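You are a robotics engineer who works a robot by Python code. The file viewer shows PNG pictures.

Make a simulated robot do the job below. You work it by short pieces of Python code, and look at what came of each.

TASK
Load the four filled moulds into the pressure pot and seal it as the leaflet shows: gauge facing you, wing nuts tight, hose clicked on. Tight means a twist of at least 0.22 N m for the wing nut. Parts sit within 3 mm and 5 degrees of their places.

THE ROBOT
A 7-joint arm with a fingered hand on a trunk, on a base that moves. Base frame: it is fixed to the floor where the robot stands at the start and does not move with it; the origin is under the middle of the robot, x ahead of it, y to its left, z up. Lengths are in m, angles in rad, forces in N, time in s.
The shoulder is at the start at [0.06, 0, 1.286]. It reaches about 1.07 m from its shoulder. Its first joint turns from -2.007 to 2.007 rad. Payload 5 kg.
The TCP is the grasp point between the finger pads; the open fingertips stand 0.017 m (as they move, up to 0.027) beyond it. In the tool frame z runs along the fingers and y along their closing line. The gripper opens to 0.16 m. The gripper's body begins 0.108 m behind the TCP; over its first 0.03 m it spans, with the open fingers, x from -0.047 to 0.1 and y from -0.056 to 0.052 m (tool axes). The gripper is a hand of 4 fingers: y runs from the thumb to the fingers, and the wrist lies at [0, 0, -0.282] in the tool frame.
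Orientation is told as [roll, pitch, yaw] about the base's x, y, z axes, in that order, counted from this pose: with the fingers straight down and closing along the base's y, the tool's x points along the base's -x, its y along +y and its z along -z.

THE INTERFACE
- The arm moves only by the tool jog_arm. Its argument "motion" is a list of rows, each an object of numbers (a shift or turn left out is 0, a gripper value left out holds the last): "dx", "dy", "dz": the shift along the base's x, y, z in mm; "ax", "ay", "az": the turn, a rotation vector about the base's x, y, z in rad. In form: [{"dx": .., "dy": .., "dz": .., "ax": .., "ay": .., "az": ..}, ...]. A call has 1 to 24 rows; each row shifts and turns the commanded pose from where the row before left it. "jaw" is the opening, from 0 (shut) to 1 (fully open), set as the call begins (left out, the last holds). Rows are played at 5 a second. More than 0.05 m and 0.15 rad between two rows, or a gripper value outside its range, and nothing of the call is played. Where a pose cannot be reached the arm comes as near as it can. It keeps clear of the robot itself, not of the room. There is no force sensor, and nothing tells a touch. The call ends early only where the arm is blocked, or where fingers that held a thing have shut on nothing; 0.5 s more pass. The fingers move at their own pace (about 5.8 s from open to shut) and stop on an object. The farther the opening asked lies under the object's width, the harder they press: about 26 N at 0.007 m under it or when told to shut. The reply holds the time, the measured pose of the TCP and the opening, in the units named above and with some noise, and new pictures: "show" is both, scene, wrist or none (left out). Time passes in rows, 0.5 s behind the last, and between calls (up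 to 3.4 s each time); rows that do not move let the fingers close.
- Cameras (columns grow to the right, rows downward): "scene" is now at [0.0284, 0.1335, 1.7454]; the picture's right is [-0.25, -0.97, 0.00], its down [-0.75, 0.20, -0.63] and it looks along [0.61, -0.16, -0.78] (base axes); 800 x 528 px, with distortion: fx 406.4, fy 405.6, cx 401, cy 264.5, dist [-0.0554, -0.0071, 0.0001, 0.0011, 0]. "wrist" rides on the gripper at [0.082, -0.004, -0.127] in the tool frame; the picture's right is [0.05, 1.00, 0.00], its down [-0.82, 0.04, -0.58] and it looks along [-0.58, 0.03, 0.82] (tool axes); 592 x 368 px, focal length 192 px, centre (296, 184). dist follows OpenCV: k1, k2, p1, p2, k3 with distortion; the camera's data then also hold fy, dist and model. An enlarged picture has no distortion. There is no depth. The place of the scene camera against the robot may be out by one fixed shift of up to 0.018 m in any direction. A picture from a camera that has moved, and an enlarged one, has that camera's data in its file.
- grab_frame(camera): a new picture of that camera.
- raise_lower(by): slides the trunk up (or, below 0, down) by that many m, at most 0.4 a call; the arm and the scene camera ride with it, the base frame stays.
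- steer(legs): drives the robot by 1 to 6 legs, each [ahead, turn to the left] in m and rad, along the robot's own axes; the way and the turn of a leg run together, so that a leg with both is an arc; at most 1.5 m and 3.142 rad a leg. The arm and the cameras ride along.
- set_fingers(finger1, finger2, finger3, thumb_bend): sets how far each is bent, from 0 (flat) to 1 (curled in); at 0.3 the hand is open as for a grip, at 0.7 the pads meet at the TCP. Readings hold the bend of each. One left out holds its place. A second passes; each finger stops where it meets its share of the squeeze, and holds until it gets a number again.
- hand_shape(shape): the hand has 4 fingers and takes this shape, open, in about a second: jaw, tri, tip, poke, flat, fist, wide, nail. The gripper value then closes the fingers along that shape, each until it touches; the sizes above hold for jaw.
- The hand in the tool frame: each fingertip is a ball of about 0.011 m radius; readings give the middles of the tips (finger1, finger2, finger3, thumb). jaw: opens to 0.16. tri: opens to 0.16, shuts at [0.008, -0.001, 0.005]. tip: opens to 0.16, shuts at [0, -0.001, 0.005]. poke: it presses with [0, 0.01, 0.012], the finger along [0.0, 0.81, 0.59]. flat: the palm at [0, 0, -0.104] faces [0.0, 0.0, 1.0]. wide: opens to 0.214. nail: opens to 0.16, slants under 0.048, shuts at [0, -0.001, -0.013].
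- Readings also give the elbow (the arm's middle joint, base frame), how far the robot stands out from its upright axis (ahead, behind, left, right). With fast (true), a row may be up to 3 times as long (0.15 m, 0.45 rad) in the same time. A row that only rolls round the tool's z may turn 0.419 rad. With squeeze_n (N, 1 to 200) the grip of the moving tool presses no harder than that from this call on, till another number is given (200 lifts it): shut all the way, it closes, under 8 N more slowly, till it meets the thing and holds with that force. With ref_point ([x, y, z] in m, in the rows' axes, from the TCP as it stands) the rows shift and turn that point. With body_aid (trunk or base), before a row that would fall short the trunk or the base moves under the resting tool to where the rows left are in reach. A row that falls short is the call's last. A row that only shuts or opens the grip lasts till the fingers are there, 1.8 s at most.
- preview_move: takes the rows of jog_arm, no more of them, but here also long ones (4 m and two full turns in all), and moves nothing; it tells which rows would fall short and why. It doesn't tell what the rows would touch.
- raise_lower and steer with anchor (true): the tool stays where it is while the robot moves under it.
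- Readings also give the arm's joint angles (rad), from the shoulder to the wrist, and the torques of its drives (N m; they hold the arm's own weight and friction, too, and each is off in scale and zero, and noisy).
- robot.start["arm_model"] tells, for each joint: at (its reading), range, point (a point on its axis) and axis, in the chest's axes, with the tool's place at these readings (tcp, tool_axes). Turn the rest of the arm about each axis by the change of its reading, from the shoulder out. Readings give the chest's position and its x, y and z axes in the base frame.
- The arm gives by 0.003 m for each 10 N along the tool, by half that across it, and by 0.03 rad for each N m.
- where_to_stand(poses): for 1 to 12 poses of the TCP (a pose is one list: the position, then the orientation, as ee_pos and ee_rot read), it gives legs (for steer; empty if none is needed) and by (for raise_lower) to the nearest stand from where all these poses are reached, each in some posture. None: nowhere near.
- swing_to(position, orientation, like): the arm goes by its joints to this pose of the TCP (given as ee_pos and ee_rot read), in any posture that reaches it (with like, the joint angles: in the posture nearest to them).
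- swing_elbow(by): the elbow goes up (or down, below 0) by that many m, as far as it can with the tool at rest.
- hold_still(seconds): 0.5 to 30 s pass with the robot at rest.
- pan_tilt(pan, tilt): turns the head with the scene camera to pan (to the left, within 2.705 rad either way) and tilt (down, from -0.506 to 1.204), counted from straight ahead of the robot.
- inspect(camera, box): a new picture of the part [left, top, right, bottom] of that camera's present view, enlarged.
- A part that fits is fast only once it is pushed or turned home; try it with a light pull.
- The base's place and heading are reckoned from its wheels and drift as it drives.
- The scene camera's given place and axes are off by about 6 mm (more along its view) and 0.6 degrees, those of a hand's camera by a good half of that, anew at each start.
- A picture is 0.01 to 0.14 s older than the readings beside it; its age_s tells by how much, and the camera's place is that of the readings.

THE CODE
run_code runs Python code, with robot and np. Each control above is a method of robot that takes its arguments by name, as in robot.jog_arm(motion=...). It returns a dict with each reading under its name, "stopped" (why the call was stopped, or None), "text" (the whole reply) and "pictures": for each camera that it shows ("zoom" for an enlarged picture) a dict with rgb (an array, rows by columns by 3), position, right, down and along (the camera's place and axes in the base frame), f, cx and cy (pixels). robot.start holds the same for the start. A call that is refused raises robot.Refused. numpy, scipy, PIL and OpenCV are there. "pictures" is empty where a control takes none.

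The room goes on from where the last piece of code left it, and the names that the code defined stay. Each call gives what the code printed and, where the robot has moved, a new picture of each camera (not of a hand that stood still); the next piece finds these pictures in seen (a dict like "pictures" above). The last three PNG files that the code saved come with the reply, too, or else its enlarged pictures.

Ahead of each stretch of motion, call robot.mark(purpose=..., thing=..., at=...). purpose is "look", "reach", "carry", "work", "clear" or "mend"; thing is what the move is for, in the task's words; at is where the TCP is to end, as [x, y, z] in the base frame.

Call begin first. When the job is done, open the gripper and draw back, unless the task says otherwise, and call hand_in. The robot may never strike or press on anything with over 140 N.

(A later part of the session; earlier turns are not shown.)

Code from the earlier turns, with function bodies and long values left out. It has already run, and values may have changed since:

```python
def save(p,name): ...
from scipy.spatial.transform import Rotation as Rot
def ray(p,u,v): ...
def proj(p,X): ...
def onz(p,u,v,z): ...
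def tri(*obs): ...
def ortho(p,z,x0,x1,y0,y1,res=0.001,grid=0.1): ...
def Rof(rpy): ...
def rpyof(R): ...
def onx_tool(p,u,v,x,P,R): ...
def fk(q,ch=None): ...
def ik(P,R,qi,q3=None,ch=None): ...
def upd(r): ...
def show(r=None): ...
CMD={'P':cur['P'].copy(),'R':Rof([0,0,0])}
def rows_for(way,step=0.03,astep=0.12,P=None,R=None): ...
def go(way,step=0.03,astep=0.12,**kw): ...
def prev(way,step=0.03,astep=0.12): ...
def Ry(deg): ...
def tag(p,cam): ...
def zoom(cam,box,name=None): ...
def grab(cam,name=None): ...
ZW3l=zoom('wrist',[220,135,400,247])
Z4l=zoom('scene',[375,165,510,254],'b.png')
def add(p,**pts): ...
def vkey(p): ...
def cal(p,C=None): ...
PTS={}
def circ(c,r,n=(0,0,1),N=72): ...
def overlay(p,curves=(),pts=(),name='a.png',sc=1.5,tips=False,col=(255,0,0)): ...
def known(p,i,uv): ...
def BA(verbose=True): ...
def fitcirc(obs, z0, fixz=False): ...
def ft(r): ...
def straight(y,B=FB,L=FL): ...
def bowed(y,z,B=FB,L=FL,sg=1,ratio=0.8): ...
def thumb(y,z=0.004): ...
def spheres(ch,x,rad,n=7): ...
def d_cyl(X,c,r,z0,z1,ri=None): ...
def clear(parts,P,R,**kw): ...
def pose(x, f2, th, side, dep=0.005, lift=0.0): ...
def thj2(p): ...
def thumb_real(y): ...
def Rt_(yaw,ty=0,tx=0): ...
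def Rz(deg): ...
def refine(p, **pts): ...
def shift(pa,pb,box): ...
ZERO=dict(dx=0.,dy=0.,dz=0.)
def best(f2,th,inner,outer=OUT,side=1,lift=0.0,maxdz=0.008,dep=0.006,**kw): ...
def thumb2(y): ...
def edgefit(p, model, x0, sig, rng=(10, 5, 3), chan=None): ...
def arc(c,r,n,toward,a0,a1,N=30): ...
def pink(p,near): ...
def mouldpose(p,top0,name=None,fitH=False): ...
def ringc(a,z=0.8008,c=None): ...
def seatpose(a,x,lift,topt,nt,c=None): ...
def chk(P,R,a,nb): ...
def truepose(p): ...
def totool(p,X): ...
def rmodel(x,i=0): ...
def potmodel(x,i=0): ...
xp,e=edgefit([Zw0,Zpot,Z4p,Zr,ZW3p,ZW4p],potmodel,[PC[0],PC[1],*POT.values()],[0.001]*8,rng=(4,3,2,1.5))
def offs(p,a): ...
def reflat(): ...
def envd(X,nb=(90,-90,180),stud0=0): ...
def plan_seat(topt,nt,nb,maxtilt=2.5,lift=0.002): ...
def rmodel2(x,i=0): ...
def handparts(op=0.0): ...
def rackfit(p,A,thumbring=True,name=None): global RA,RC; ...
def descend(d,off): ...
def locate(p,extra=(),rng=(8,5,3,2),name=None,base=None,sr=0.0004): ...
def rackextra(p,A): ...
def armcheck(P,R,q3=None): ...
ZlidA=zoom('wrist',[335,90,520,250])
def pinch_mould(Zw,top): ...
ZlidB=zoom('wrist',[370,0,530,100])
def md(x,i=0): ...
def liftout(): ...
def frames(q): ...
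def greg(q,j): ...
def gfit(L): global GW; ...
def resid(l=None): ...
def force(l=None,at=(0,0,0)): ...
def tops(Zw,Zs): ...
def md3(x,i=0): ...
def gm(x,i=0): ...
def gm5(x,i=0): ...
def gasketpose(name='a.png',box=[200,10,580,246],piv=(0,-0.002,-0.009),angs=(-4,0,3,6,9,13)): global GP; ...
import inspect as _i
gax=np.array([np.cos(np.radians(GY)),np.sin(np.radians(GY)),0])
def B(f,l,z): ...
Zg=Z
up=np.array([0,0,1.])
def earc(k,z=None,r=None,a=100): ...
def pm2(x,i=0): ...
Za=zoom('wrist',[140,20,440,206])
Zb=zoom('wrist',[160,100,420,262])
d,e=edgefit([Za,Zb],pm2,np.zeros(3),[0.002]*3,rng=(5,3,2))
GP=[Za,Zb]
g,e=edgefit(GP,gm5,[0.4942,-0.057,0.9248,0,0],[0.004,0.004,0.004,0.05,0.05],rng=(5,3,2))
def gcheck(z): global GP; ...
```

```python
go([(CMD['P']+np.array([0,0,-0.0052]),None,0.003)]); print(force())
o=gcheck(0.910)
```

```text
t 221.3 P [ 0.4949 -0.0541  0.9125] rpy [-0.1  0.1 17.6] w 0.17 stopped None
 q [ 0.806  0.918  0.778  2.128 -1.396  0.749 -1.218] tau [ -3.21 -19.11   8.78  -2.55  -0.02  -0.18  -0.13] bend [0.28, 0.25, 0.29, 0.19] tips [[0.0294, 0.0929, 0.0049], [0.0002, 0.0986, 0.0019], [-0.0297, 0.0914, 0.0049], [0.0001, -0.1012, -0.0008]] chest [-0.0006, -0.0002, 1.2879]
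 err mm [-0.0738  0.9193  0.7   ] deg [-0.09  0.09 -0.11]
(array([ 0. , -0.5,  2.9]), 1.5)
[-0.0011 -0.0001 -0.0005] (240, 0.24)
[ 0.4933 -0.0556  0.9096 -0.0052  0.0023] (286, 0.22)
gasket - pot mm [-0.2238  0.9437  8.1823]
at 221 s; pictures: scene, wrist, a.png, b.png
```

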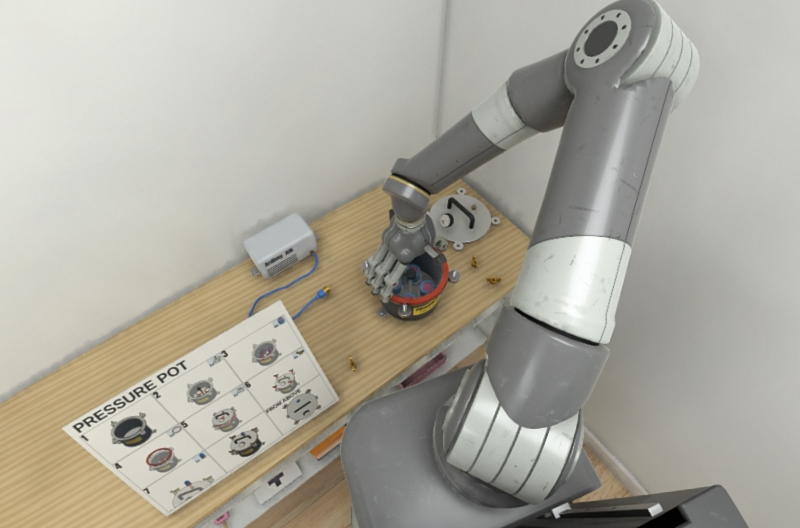

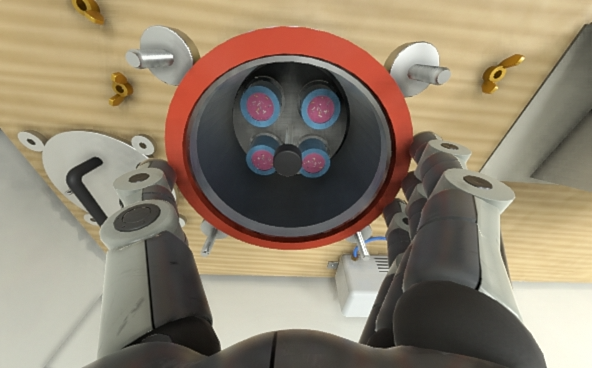

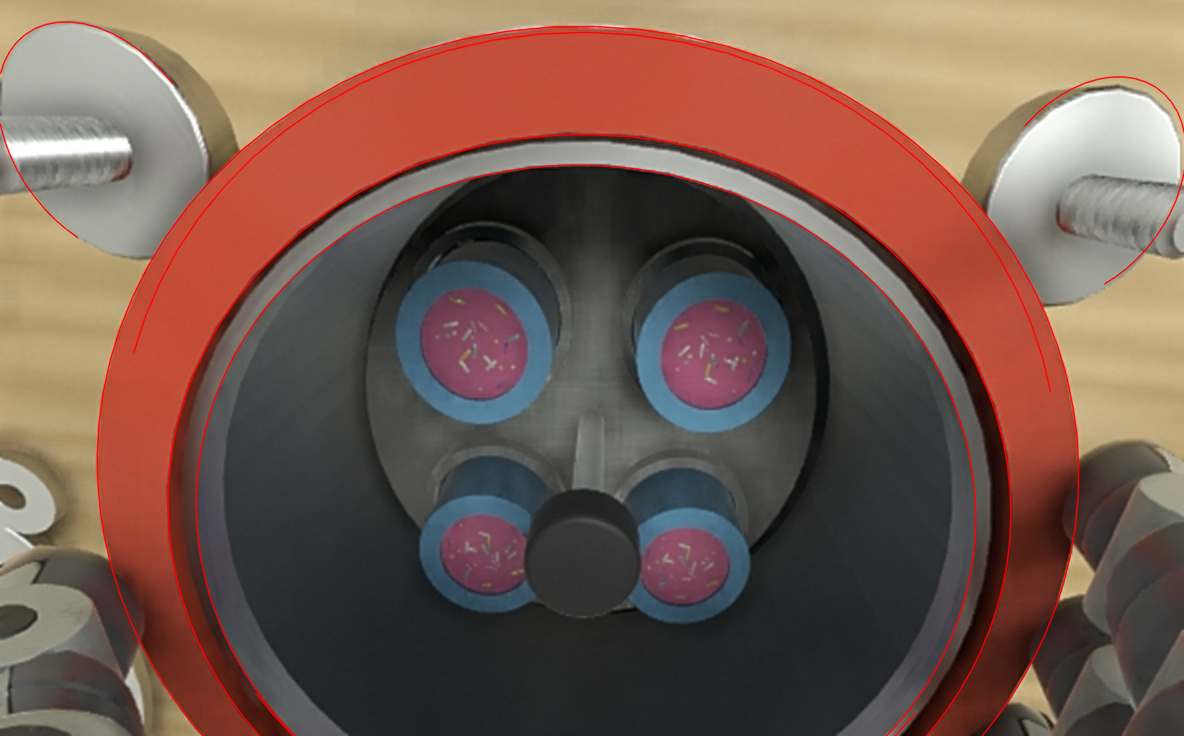

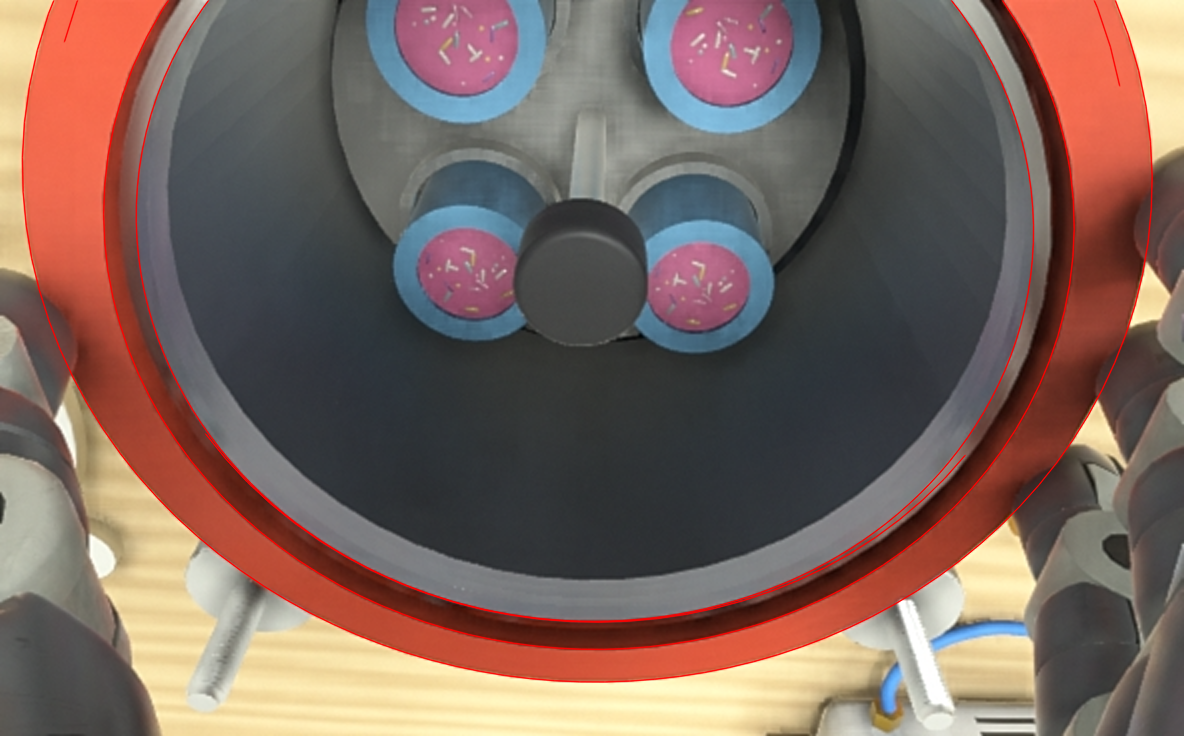

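```python
robot.mark(purpose='clear',thing='gasket',at=[float(CMD['P'][0]),float(CMD['P'][1]),0.95])
r=robot.jog_arm(motion=[ZERO],jaw=0.93); ft(r)
o=gcheck(0.910)
```

```text
222.8 wide 0.1981 [0.15, 0.15, 0.15, 0.0] [[0.0294, 0.1097, -0.007], [-0.0005, 0.1095, -0.0067], [-0.0297, 0.1098, -0.0071], [-0.0002, -0.1125, -0.0092]] None
[-0.0011 -0.0002 -0.0006] (238, 0.21)
[ 0.4933 -0.0558  0.9086 -0.0003 -0.0006] (285, 0.23)
gasket - pot mm [-0.2809  0.8699  7.2272]
at 223 s; pictures: scene, wrist, a.png, b.png
```

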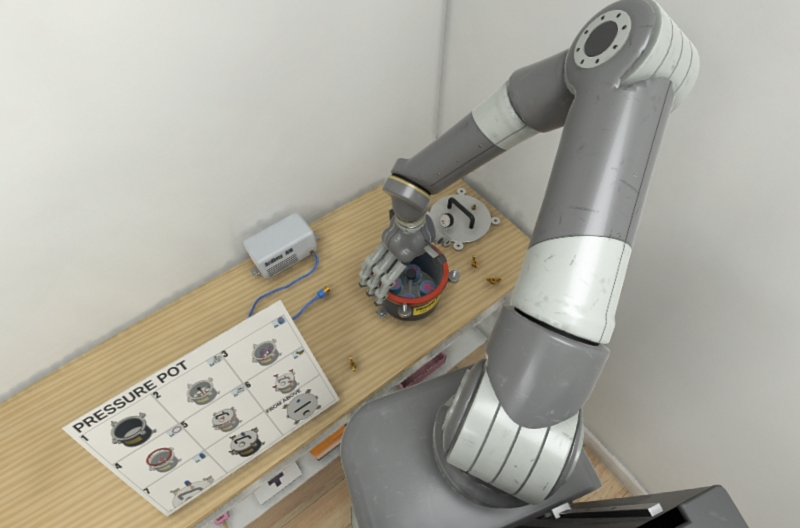

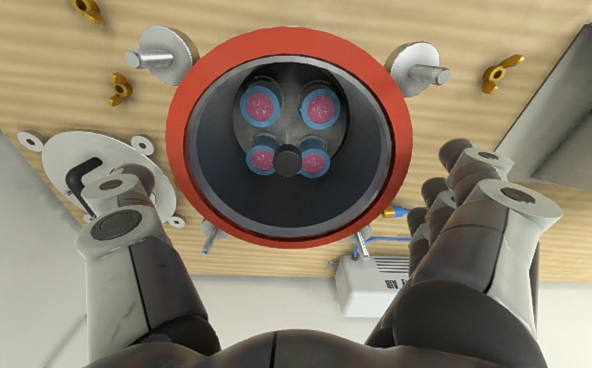

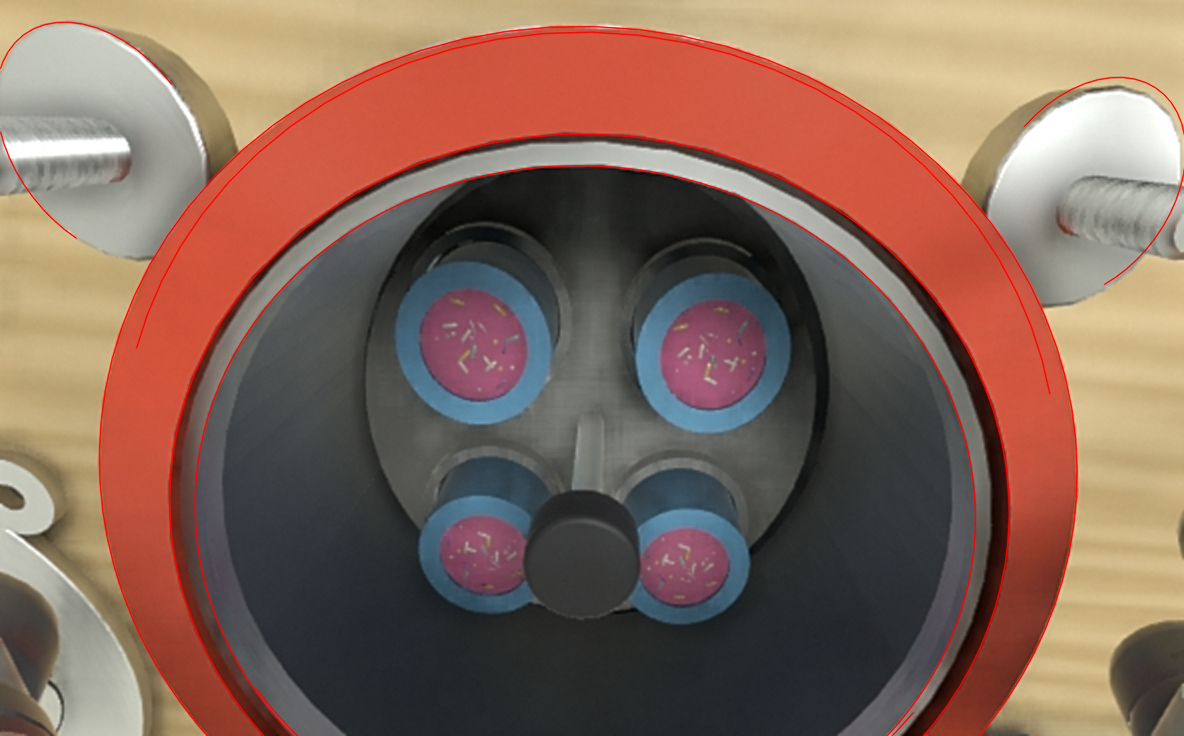

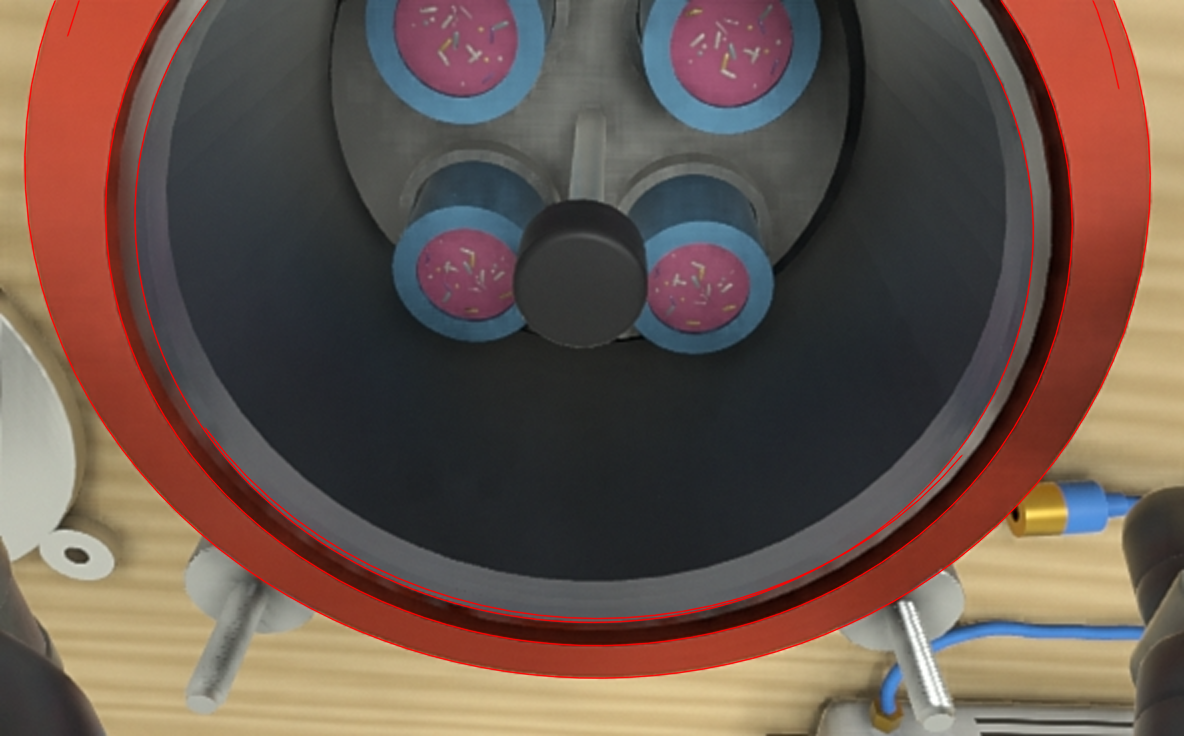

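```python
def mouldcheck(d,box=[215,70,375,190],name='a.png'):
    Zm=zoom('wrist',box); c=np.array([xp[0],xp[1],0]); cs=[]
    for a in (62.7,152.7,242.7,332.7):
        c0=ringc(a,0.8314,c)+d
        m=lambda x,i=0:[circ([x[0],x[1],c0[2]],x[2],N=60)]
        x,e=edgefit(Zm,m,[c0[0],c0[1]-0.001,0.0195],[0.003,0.003,0.001],rng=(9,5,3,2)); cs+=m(x)
        print(a,'off mm',(x[:2]-c0[:2])*1000,np.linalg.norm(x[:2]-c0[:2]).round(4),'r',x[2].round(4),e)
    c0=c+[0,0,0.891]+d
    m=lambda x,i=0:[arc(np.array([x[0],x[1],c0[2]]),x[2],up,gax,-100,100)]
    x,e=edgefit(Zm,m,[c0[0],c0[1]-0.001,0.013],[0.003,0.003,0.0003],rng=(9,5,3,2)); cs+=m(x); print('knob',(x[:2]-c0[:2])*1000,x[2],e)
    overlay(Zm,cs,name=name,sc=2)
mouldcheck(np.array([-0.0011,-0.0002,-0.0006]))
Zst=zoom('wrist',[110,15,230,110],'b.png'); ZN1w2=zoom('wrist',[460,45,548,100]); ZN2w=zoom('wrist',[80,62,168,117]); Zlidw=zoom('wrist',[10,115,200,233],'c.png'); Zcpw=zoom('wrist',[360,190,440,240])
```

```text
62.7 off mm [ 0.6259 -2.5567] 0.0026 r 0.02 (49, 0.02)
152.7 off mm [-0.5482 -1.3104] 0.0014 r 0.02 (58, 0.23)
242.7 off mm [-0.2922 -1.3712] 0.0014 r 0.02 (60, 0.05)
332.7 off mm [-1.1767 -1.8876] 0.0022 r 0.02 (46, 0.01)
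knob [-0.075  -1.9364] 0.012689717086292698 (28, 0.48)
at 223 s; pictures: a.png, b.png, c.png
```

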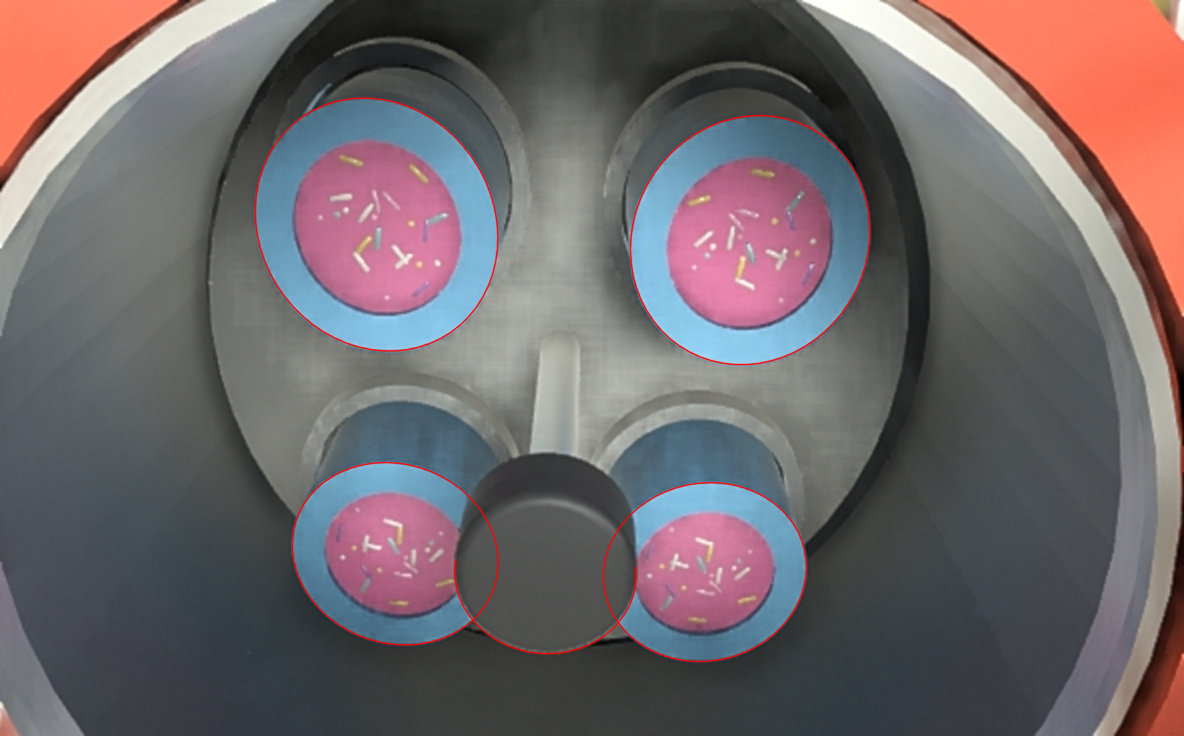

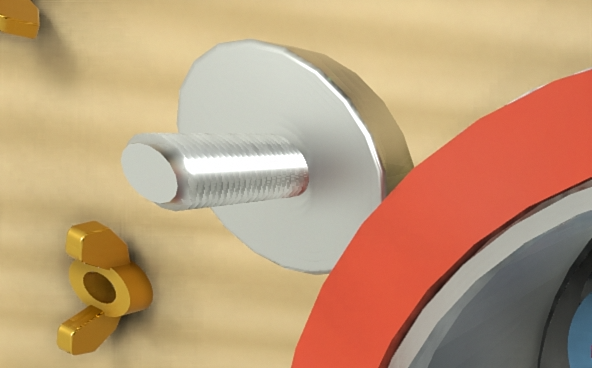

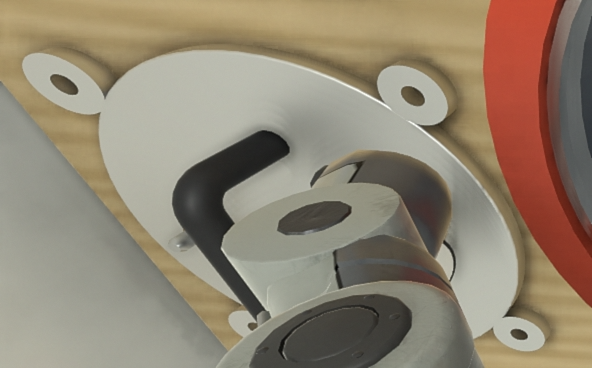

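```python
for n in ['ZlidA','ZlidB','Z4l','Z3l','ZW3l']:
    p=globals()[n]; print(n,p['cam'],cal(p)['position'],p['rgb'].shape)
save(ZlidA,'a.png'); save(Z4l,'b.png'); save(ZW3l,'c.png')
```

```text
ZlidA wrist [ 0.4656 -0.2857  0.998 ] (368, 592, 3)
ZlidB wrist [ 0.6128 -0.0647  1.0875] (368, 592, 3)
Z4l scene [0.0183 0.132  1.7293] (525, 800, 3)
Z3l scene [0.0183 0.1323 1.7293] (525, 800, 3)
ZW3l wrist [ 0.4022 -0.1854  1.1976] (368, 592, 3)
at 223 s; pictures: a.png, b.png, c.png
```

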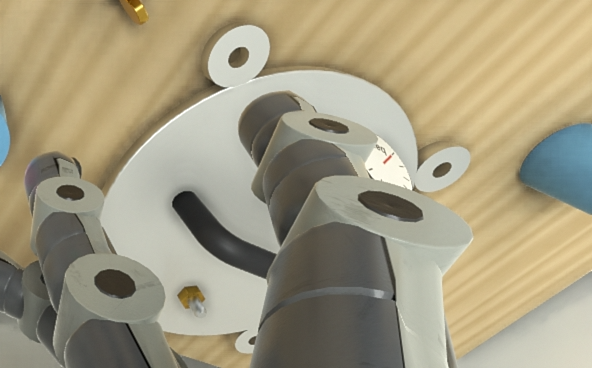

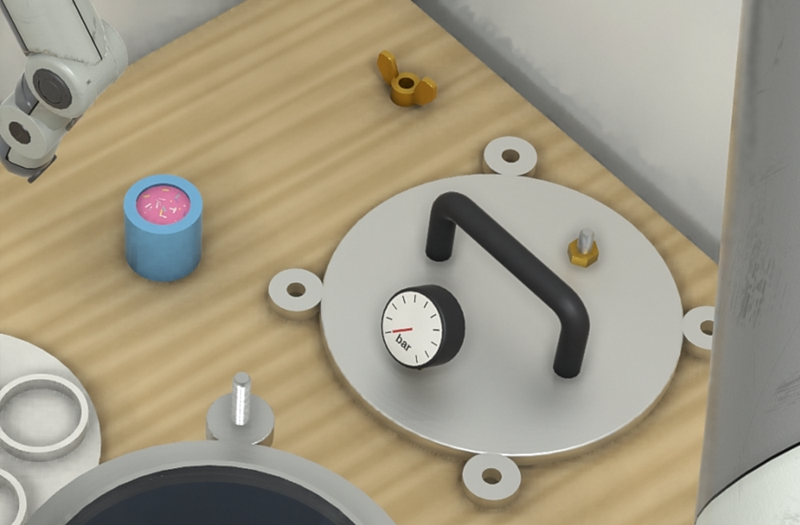

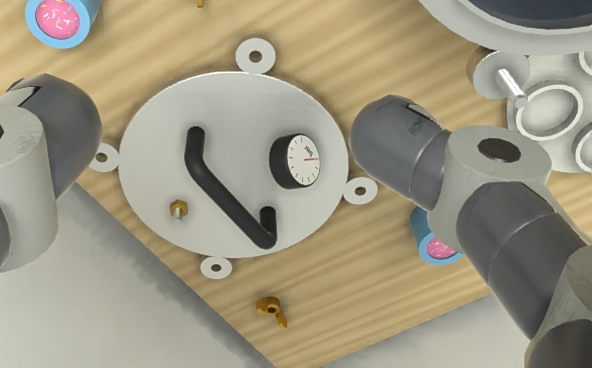

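```python
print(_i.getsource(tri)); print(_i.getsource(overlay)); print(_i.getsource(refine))
LC=np.mean([PTS[k] for k in('eA','eB','eC','eD')],0); print(LC)
la=np.degrees(np.arctan2(*(PTS['eD']-PTS['eA']+PTS['eC']-PTS['eB'])[[1,0]])); print(la)
def tolid(X): return Rz(-la)@(np.array(X)-LC)
for n,a,b in [('footN',(567,371),(196,133)),('footF',(439,255),(268,213)),('gauge',(412,330),(303,160)),('niptop',(587,233),(177,219)),('nipbase',(584,251),(179,208)),('cornN',(575,312),(194,166)),('cornF',(449,204),(265,241)),('eA',(491,476),(255,57)),('eC',(510,156),(216,267))]:
    t=tri([(cal(Z4l),*a),(cal(ZW3l),*b)]); X=t[0] if isinstance(t,tuple) else t; print(n,t,tolid(X))
```

```text
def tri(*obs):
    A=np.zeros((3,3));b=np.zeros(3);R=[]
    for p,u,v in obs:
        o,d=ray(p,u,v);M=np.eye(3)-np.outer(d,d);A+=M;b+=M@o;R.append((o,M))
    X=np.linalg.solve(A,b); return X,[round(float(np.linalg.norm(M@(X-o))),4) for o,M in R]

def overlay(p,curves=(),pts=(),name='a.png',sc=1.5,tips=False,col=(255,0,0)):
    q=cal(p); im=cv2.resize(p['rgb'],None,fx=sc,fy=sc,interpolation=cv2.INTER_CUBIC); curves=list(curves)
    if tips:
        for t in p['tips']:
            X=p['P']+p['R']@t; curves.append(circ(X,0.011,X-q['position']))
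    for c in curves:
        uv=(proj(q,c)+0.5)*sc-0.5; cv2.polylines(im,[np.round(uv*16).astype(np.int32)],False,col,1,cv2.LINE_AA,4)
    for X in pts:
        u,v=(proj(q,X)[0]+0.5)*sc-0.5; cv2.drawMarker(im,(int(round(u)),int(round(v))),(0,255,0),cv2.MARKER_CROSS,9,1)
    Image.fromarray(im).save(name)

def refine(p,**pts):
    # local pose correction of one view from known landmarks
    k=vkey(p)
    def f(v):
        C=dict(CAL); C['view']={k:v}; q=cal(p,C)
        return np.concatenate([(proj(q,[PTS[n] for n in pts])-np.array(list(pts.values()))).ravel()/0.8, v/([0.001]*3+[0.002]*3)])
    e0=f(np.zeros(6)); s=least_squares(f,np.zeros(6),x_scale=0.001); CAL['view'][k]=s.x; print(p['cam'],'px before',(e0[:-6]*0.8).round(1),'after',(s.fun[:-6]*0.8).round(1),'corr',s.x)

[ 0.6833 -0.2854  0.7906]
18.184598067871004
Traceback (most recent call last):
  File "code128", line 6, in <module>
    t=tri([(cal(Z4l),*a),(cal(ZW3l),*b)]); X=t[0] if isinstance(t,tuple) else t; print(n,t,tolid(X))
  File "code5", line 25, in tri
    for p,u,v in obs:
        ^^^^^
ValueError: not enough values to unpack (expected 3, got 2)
at 223 s; pictures: none, as the robot has not moved
```

```python
for n,a,b in [('footN',(567,371),(196,133)),('footF',(439,255),(268,213)),('gauge',(412,330),(303,160)),('niptop',(587,233),(177,219)),('nipbase',(584,251),(179,208)),('cornN',(575,312),(194,166)),('cornF',(449,204),(265,241)),('eA',(491,476),(255,57)),('eC',(510,156),(216,267))]:
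    t=tri((cal(Z4l),*a),(cal(ZW3l),*b)); print(n,t,tolid(t[0]))
def fromlid(x,C=None,a=None): return (LC if C is None else C)+(Rz(la if a is None else a)@np.array(x,float).T).T
for hz in (0.042,):
    H=fromlid([[-0.055,0,0],[-0.055,0,hz],[0.055,0,hz],[0.055,0,0]])
    for p,n in ((Z4l,'a.png'),(Zlidw,'b.png'),(ZlidB,'c.png')):
        overlay(p,[H,circ(LC,0.091)]+[circ(fromlid([x,0,hz]),0.0065,fromlid([x,0,hz])-cal(p)['position']) for x in(-0.03,0.03)],name=n)
```

```text
footN (array([ 0.6418, -0.303 ,  0.7824]), [0.001, 0.001]) [-0.0449 -0.0038 -0.0082]
footF (array([ 0.7272, -0.2696,  0.7923]), [0.0017, 0.0017]) [0.0466 0.0013 0.0017]
gauge (array([ 0.6657, -0.2258,  0.8201]), [0.0007, 0.0007]) [0.0019 0.0622 0.0295]
niptop (array([ 0.7011, -0.3388,  0.8074]), [0.0002, 0.0002]) [ 0.0002 -0.0563  0.0168]
nipbase (array([ 0.6955, -0.3355,  0.801 ]), [0.0001, 0.0001]) [-0.004  -0.0514  0.0104]
cornN (array([ 0.6412, -0.3004,  0.8297]), [0.0001, 0.0001]) [-0.0447 -0.0012  0.0391]
cornF (array([ 0.732 , -0.2743,  0.8222]), [0.0002, 0.0002]) [ 0.0497 -0.0047  0.0316]
eA (array([ 0.5928, -0.2395,  0.7861]), [0.0003, 0.0003]) [-0.0717  0.0719 -0.0045]
eC (array([ 0.7774, -0.3328,  0.7896]), [0.0001, 0.0001]) [ 0.0746 -0.0743 -0.001 ]
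at 223 s; pictures: a.png, b.png, c.png
```

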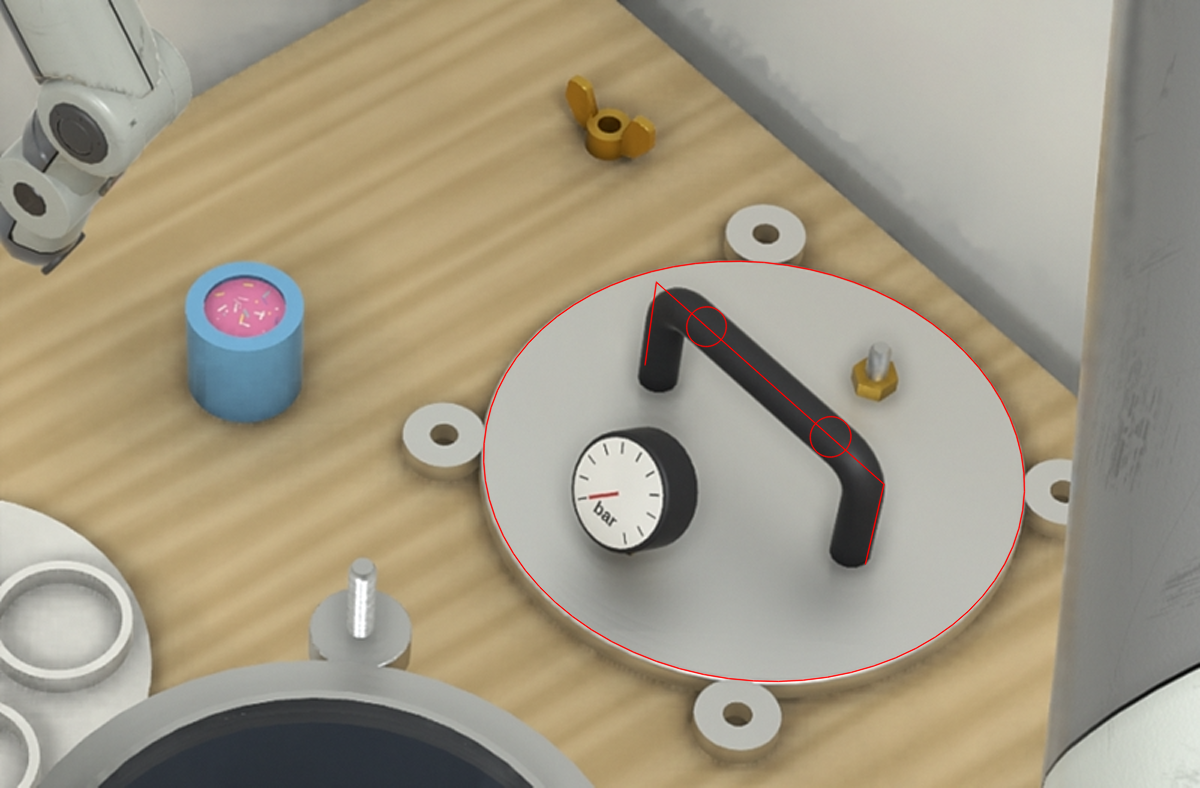

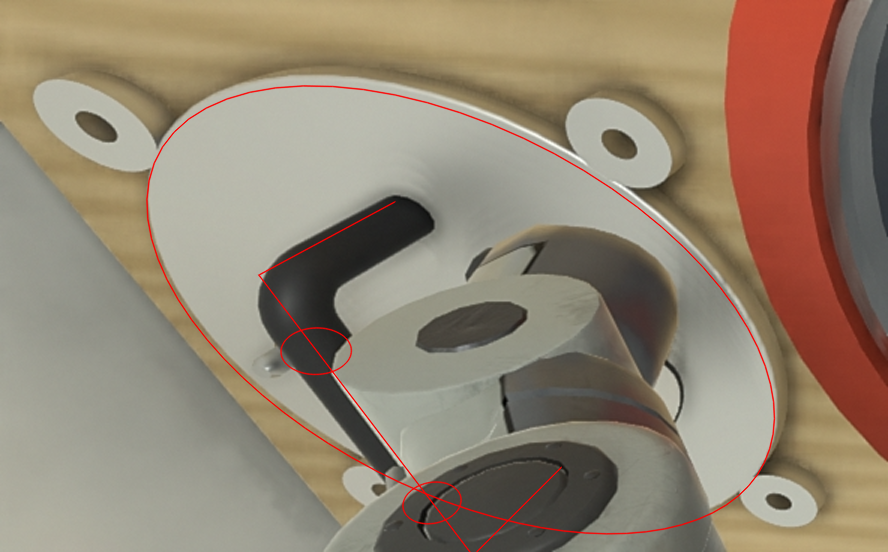

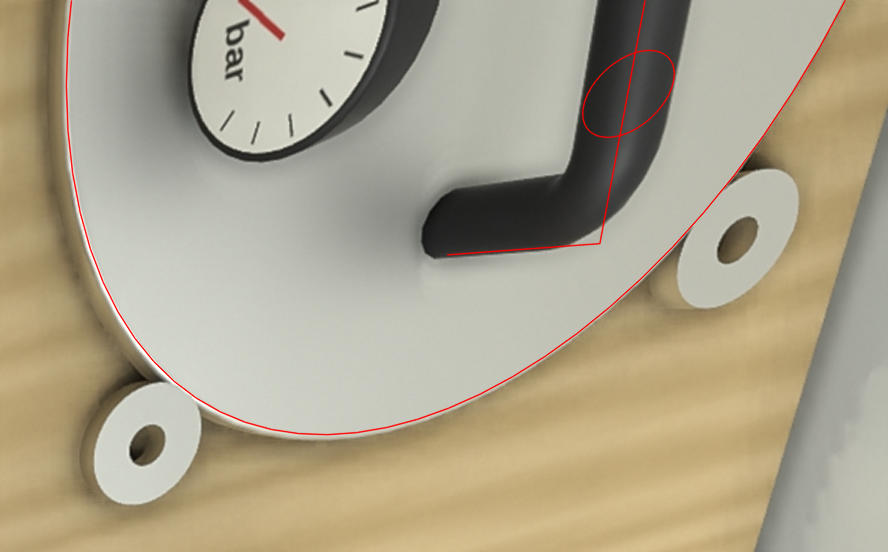

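```python
GPs=[Z4l,ZlidB]
def gau(x,i=0):
    n=Rz(la)@np.array([0,np.cos(x[2]),np.sin(x[2])]); c=fromlid([0,x[0],x[1]]); tw=cal(GPs[i])['position']-c
    return [arc(c,x[3],n,-tw,-85,85),arc(c-n*x[4],x[3],n,tw,-80,80)]
xg,e=edgefit(GPs,gau,[0.062,0.033,0.45,0.019,0.016],[0.004,0.004,0.1,0.002,0.004],rng=(14,9,6,4,2)); print(xg,e)
n=np.array([np.cos(xg[2]),np.sin(xg[2])]); t=np.array([-n[1],n[0]]); print('front top',xg[:2]+t*xg[3],'rear top',xg[:2]+t*xg[3]-n*xg[4])
overlay(Z4l,gau(xg,0),name='a.png',sc=1); overlay(ZlidB,gau(xg,1),name='b.png',sc=1)
armcheck([0.683,-0.285,0.836],Ry(18)); armcheck([0.683,-0.285,1.0],Ry(18)); armcheck([0.4947,-0.0564,1.0],Ry(108)); armcheck([0.4947,-0.0564,0.96],Ry(108))
prev([(CMD['P']+[0,0,0.06],None),(np.array([0.683,-0.285,0.96]),Ry(18)),(np.array([0.683,-0.285,0.836]),None),(np.array([0.67,-0.27,1.0]),Ry(45)),(np.array([0.4947,-0.0564,1.0]),Ry(107.7)),(np.array([0.4947,-0.0564,0.96]),None)])
```

```text
[0.0617 0.0322 0.5349 0.0197 0.0138] (83, 0.42)
front top [0.0517 0.0491] rear top [0.0399 0.0421]
ik [ 0.82  1.41  0.78  1.11 -1.3   1.15 -2.16] 0.0 elbow [ 0.3439 -0.2651  1.3196] lat -0.346 wrist lat -0.454 fwd 0.585
ik [ 0.85  1.11  0.78  1.22 -1.14  1.3  -2.27] 0.0 elbow [ 0.3194 -0.2513  1.4326] lat -0.326 wrist lat -0.454 fwd 0.585
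ik [ 0.95  0.76  0.97  2.16 -1.21  0.88 -3.  ] 0.0023 elbow [ 0.2512 -0.2115  1.5515] lat -0.27 wrist lat -0.183 fwd 0.462
ik [ 0.8   0.76  0.78  2.15 -1.16  0.73 -2.96] 0.0 elbow [ 0.2803 -0.1884  1.5463] lat -0.255 wrist lat -0.184 fwd 0.463
every row is in reach
fingertips at the last pose, as now bent (base frame): [[0.399, -0.118, 0.966], [0.389, -0.089, 0.966], [0.38, -0.061, 0.966], [0.602, -0.022, 0.968]]
at 223 s; pictures: scene, wrist, a.png, b.png
```

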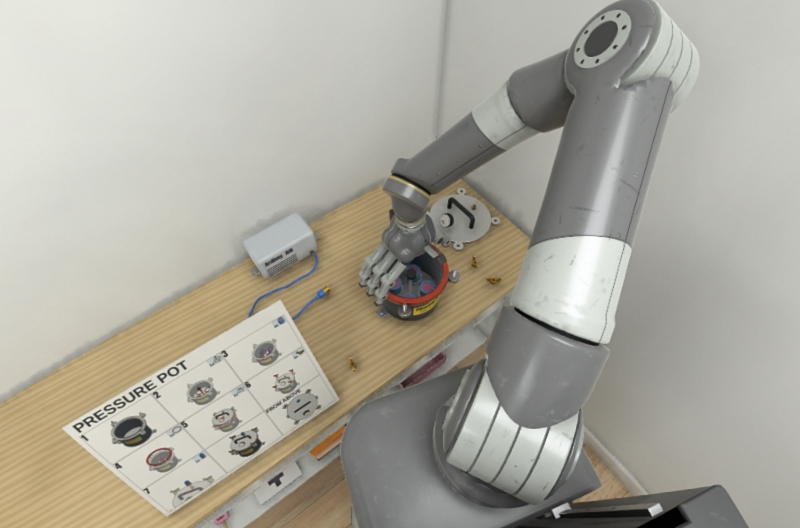

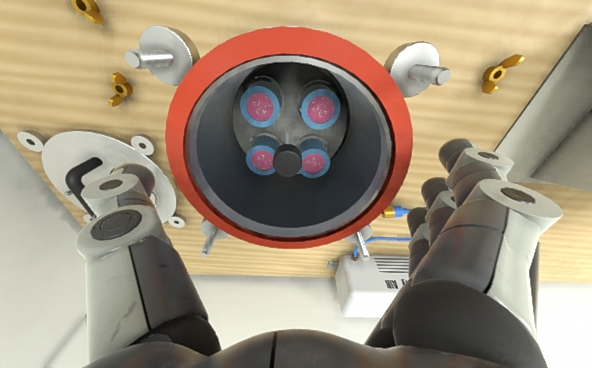

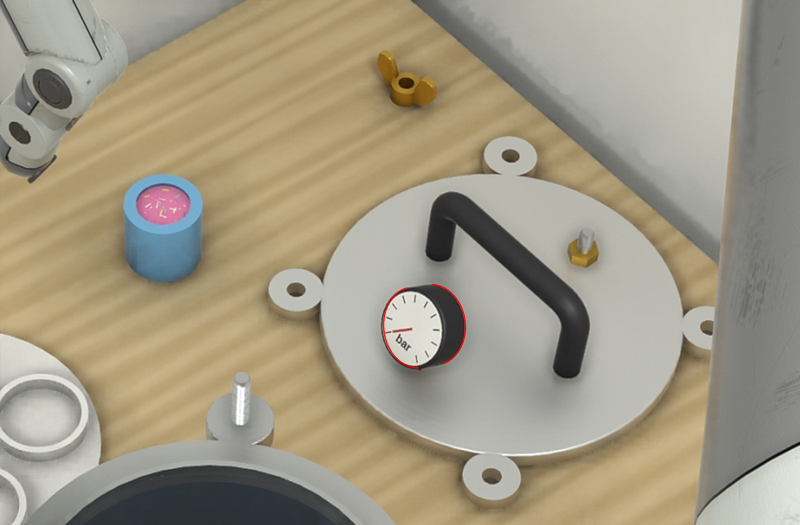

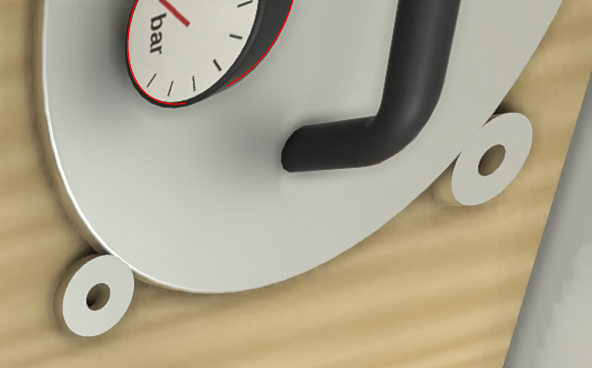

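```python
go([(CMD['P']+np.array([0,0,0.06]),None)],squeeze_n=200)
robot.mark(purpose='reach',thing='lid',at=[0.6833,-0.2854,0.836])
ft(robot.hand_shape(shape='jaw'))
LY=la-180
go([(np.array([0.58,-0.16,0.985]),Ry(-55),0.03,0.14),(np.array([0.66,-0.26,0.95]),Ry(-125),0.03,0.14),(np.array([LC[0],LC[1],0.875]),Ry(LY),0.02,0.14)],jaw=0.024/0.16)
Zl1=zoom('scene',[400,165,533,253],'a.png'); Zl2=zoom('wrist',[130,30,460,235],'b.png'); Wl=grab('wrist')
```

```text
t 223.7 P [ 0.4968 -0.056   0.971 ] rpy [-0.1  0.  17.6] w 0.2018 stopped None
 q [ 0.899  0.817  0.906  2.149 -1.276  0.84  -1.356] tau [ -3.1  -17.31   9.1   -4.46   0.09  -0.01  -0.16] bend [0.15, 0.15, 0.15, 0.0] tips [[0.0294, 0.1097, -0.007], [-0.0005, 0.1095, -0.0067], [-0.0297, 0.1098, -0.0071], [-0.0003, -0.1126, -0.0091]] chest [0.0005, 0.0004, 1.2871]
 err mm [ 1.8262 -0.9807 -0.8   ] deg [-0.05 -0.02 -0.11]
224.6 jaw 0.1599 [0.29, 0.29, 0.29, 0.22] [[0.0302, 0.0908, 0.0055], [-0.0001, 0.0911, 0.0059], [-0.0308, 0.0928, 0.0066], [0.0007, -0.0937, 0.0035]] None
t 229.9 P [ 0.6844 -0.2842  0.8754] rpy [   0.3   -0.2 -162. ] w 0.0239 stopped None
 q [ 0.637  1.215  0.384  1.152 -0.754  1.004  0.824] tau [ -3.48 -30.33   5.36  -8.69   0.    -0.21  -0.14] bend [0.64, 0.64, 0.64, 0.64] tips [[0.0301, 0.0233, 0.0053], [0.0004, 0.0218, 0.0071], [-0.0303, 0.0223, 0.0058], [0.0005, -0.0255, 0.004]] chest [0.0, 0.0002, 1.2883]
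 err mm [1.0972 1.2021 0.4   ] deg [-0.33  0.07 -0.16]
at 230 s; pictures: scene, wrist, a.png, b.png
```

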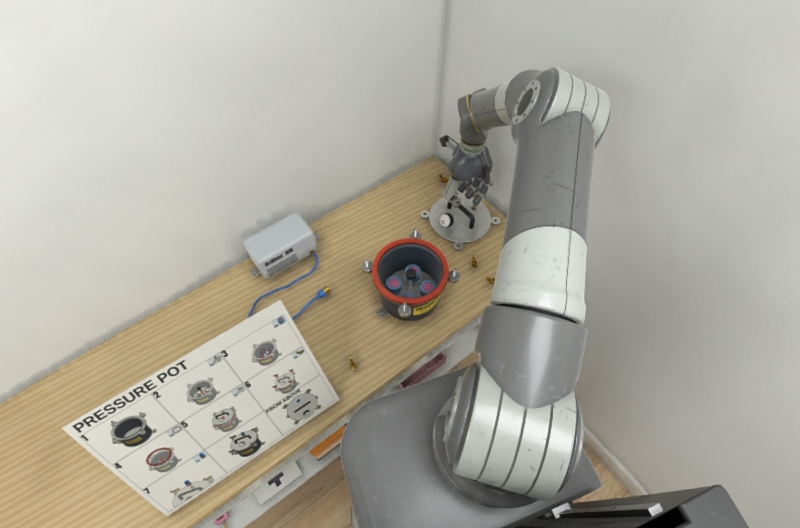

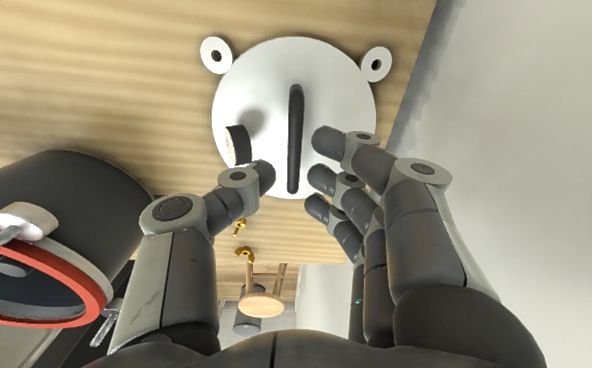

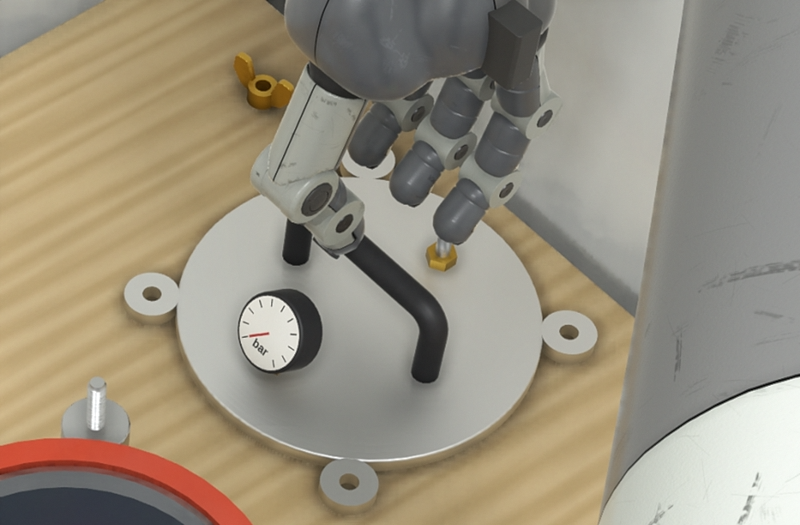

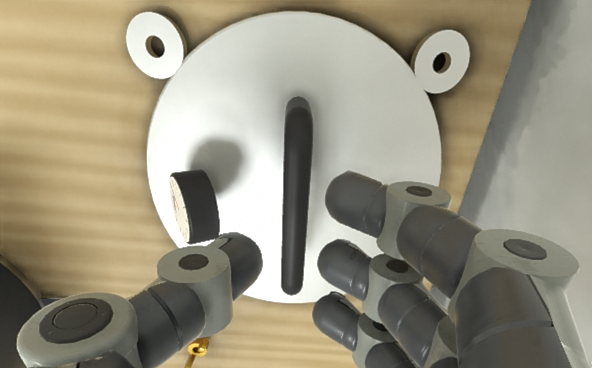

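```python
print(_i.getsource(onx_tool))
LP=[Zl2]; LG=dict(R=0.1047,re=0.0147,rh=0.005,rl=0.0915)
def lidpose(x):
    return np.array(x[:3]),Rot.from_rotvec([x[4],x[5],0]).as_matrix()@Rz(x[3])
EARS=[(45,-45)]
def lidm(x,i=0):
    c,Q=lidpose(x); n=Q[:,2]; L=[]; tw=cal(LP[i])['position']-c
    for a in EARS[i]:
        o=Q@np.array([np.cos(np.radians(a)),np.sin(np.radians(a)),0]); e=c+o*LG['R']
        L+=[arc(e,x[6] if len(x)>6 else LG['re'],n,o,-140,140),circ(e,x[7] if len(x)>6 else LG['rh'],n,N=24)]
    L.append(circ(c,x[8] if len(x)>6 else LG['rl'],n,N=80))
    return L
LP=[Zl2,Zl1]; EARS=[(45,-45),(45,135,225)]
xl,e=edgefit(LP,lidm,[*LC,la,0,0,0.0147,0.005,0.0915],[0.003,0.003,0.003,1,1e-4,1e-4,0.001,0.001,0.001],rng=(6,4,2)); print(xl,e)
LP=[Zl2]; LG.update(re=xl[6],rh=xl[7],rl=xl[8])
xl,e=edgefit(LP,lidm,xl[:6],[0.003,0.003,0.003,1,0.005,0.005],rng=(4,2)); print(xl,e,totool(Zl2,xl[:3]))
overlay(Zl2,lidm(xl),name='a.png',sc=2,tips=True)
for uv,x in (((193,262),0.013),((158,266),0.013),((229,266),0.013),((75,319),0.016),((20,340),0.016),((222,237),0.0)): print(uv,onx_tool(Zl2,*uv,x))
```

```text
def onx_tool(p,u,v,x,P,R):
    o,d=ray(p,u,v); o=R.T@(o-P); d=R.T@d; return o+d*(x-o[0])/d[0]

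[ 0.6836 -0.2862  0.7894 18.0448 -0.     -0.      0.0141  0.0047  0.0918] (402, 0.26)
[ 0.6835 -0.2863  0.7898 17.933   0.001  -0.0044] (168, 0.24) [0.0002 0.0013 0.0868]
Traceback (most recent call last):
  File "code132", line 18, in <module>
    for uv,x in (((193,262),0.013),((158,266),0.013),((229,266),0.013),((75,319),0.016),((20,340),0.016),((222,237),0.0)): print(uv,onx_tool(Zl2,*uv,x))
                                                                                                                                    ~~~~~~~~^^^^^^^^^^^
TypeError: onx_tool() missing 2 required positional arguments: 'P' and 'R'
at 230 s; pictures: a.png
```

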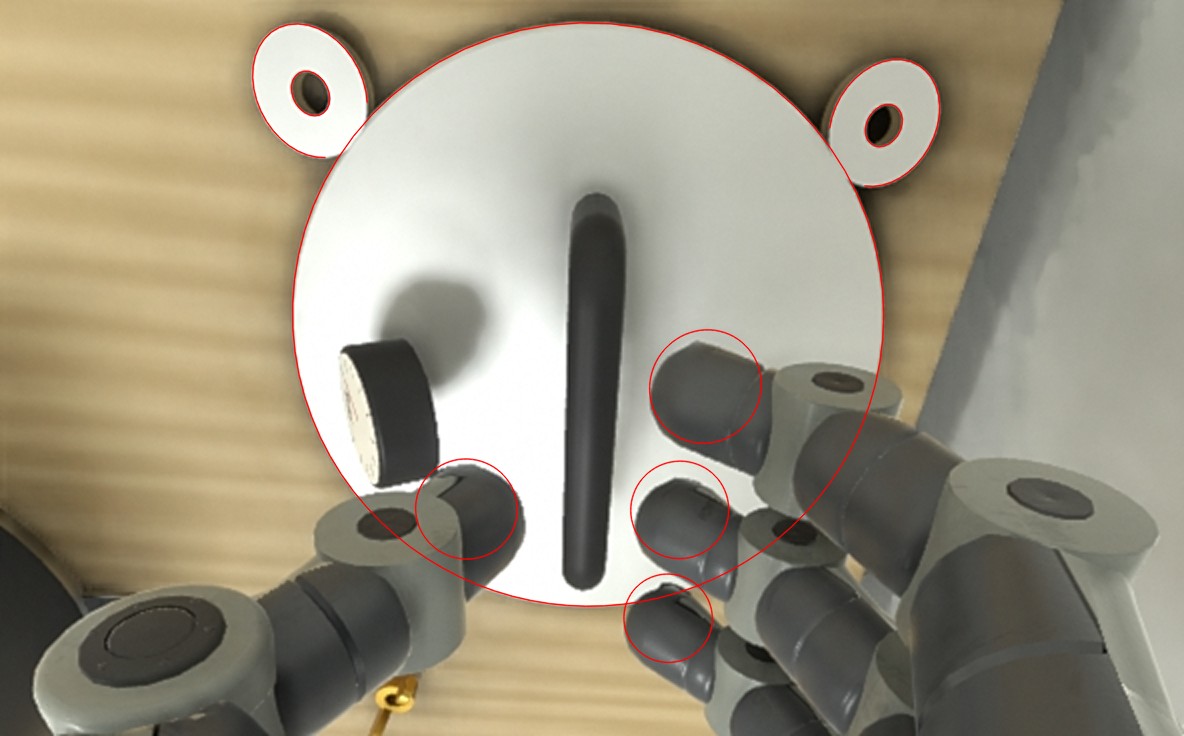

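```python
P_,R_=truepose(Zl2)
for uv,x in (((193,262),0.012),((158,266),0.012),((229,266),0.012),((193,246),0.012),((75,319),0.015),((20,340),0.015),((222,237),0.0)): print(uv,onx_tool(Zl2,*uv,x,P_,R_))
# handle bar fit
HP=[Zl2,Zl1]
def bar(x,i=0):
    c,Q=lidpose(xl); a=c+Q@[-0.03,x[0],x[1]]; b=c+Q@[0.03,x[0],x[1]]; n=np.cross(b-a,cal(HP[i])['position']-a); n/=np.linalg.norm(n)
    return [np.linspace(a,b,20)+n*x[2]*s for s in(1,-1)]
HP=[Zl2,Z4l]; print(edgefit(HP,bar,[0,0.042,0.006],[0.002,0.003,0.001],rng=(5,3,2)))
Wn4=zoom('wrist',[215,205,285,275],'b.png')
```

```text
(193, 262) [ 0.012  -0.0398 -0.0215]
(158, 266) [ 0.012  -0.0512 -0.025 ]
(229, 266) [ 0.012  -0.0265 -0.0231]
(193, 246) [ 0.012  -0.0425 -0.0102]
(75, 319) [ 0.015  -0.0628 -0.0566]
(20, 340) [ 0.015  -0.0722 -0.065 ]
(222, 237) [ 0.     -0.0374  0.0193]
(array([0.    , 0.0411, 0.0067]), (80, 0.24))
at 230 s; pictures: b.png
```

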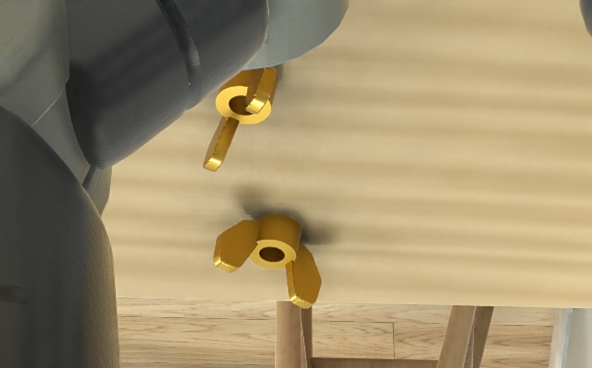

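```python
ty=CMD['R'][:,1]; P0=CMD['P'].copy()
go([(P0+ty*0.004+[0,0,-0.015],None,0.015),(P0+ty*0.004+[0,0,-0.0418],None,0.01)]); print(force())
Zl2=zoom('wrist',[90,10,500,265]); LP=[Zl2]; EARS=[(45,-45)]
xl,e=edgefit(LP,lidm,xl[:6],[0.003,0.003,0.003,1,0.005,0.005],rng=(8,4,2)); print(xl,e,totool(Zl2,xl[:3]))
overlay(Zl2,lidm(xl),name='a.png',sc=1.5); Zl1=zoom('scene',[400,165,533,253],'b.png')
```

```text
t 231.3 P [ 0.6866 -0.2896  0.8339] rpy [   0.2   -0.1 -161.8] w 0.0239 stopped None
 q [ 0.623  1.309  0.365  1.073 -0.747  0.977  0.812] tau [ -2.97 -30.73   5.05  -8.83  -0.09  -0.22  -0.06] bend [0.64, 0.64, 0.64, 0.64] tips [[0.0301, 0.0233, 0.0053], [0.0004, 0.0218, 0.0071], [-0.0303, 0.0223, 0.0058], [0.0005, -0.0255, 0.004]] chest [0.0005, 0.001, 1.2872]
 err mm [ 2.0489 -0.3976  0.7   ] deg [-0.2   0.06  0.01]
(array([-0.2,  0.3,  0.7]), 1.6)
[ 0.6836 -0.2863  0.7893 18.1037  0.0009 -0.0048] (166, 0.24) [-0.0004 -0.0042  0.0434]
at 231 s; pictures: scene, wrist, a.png, b.png
```

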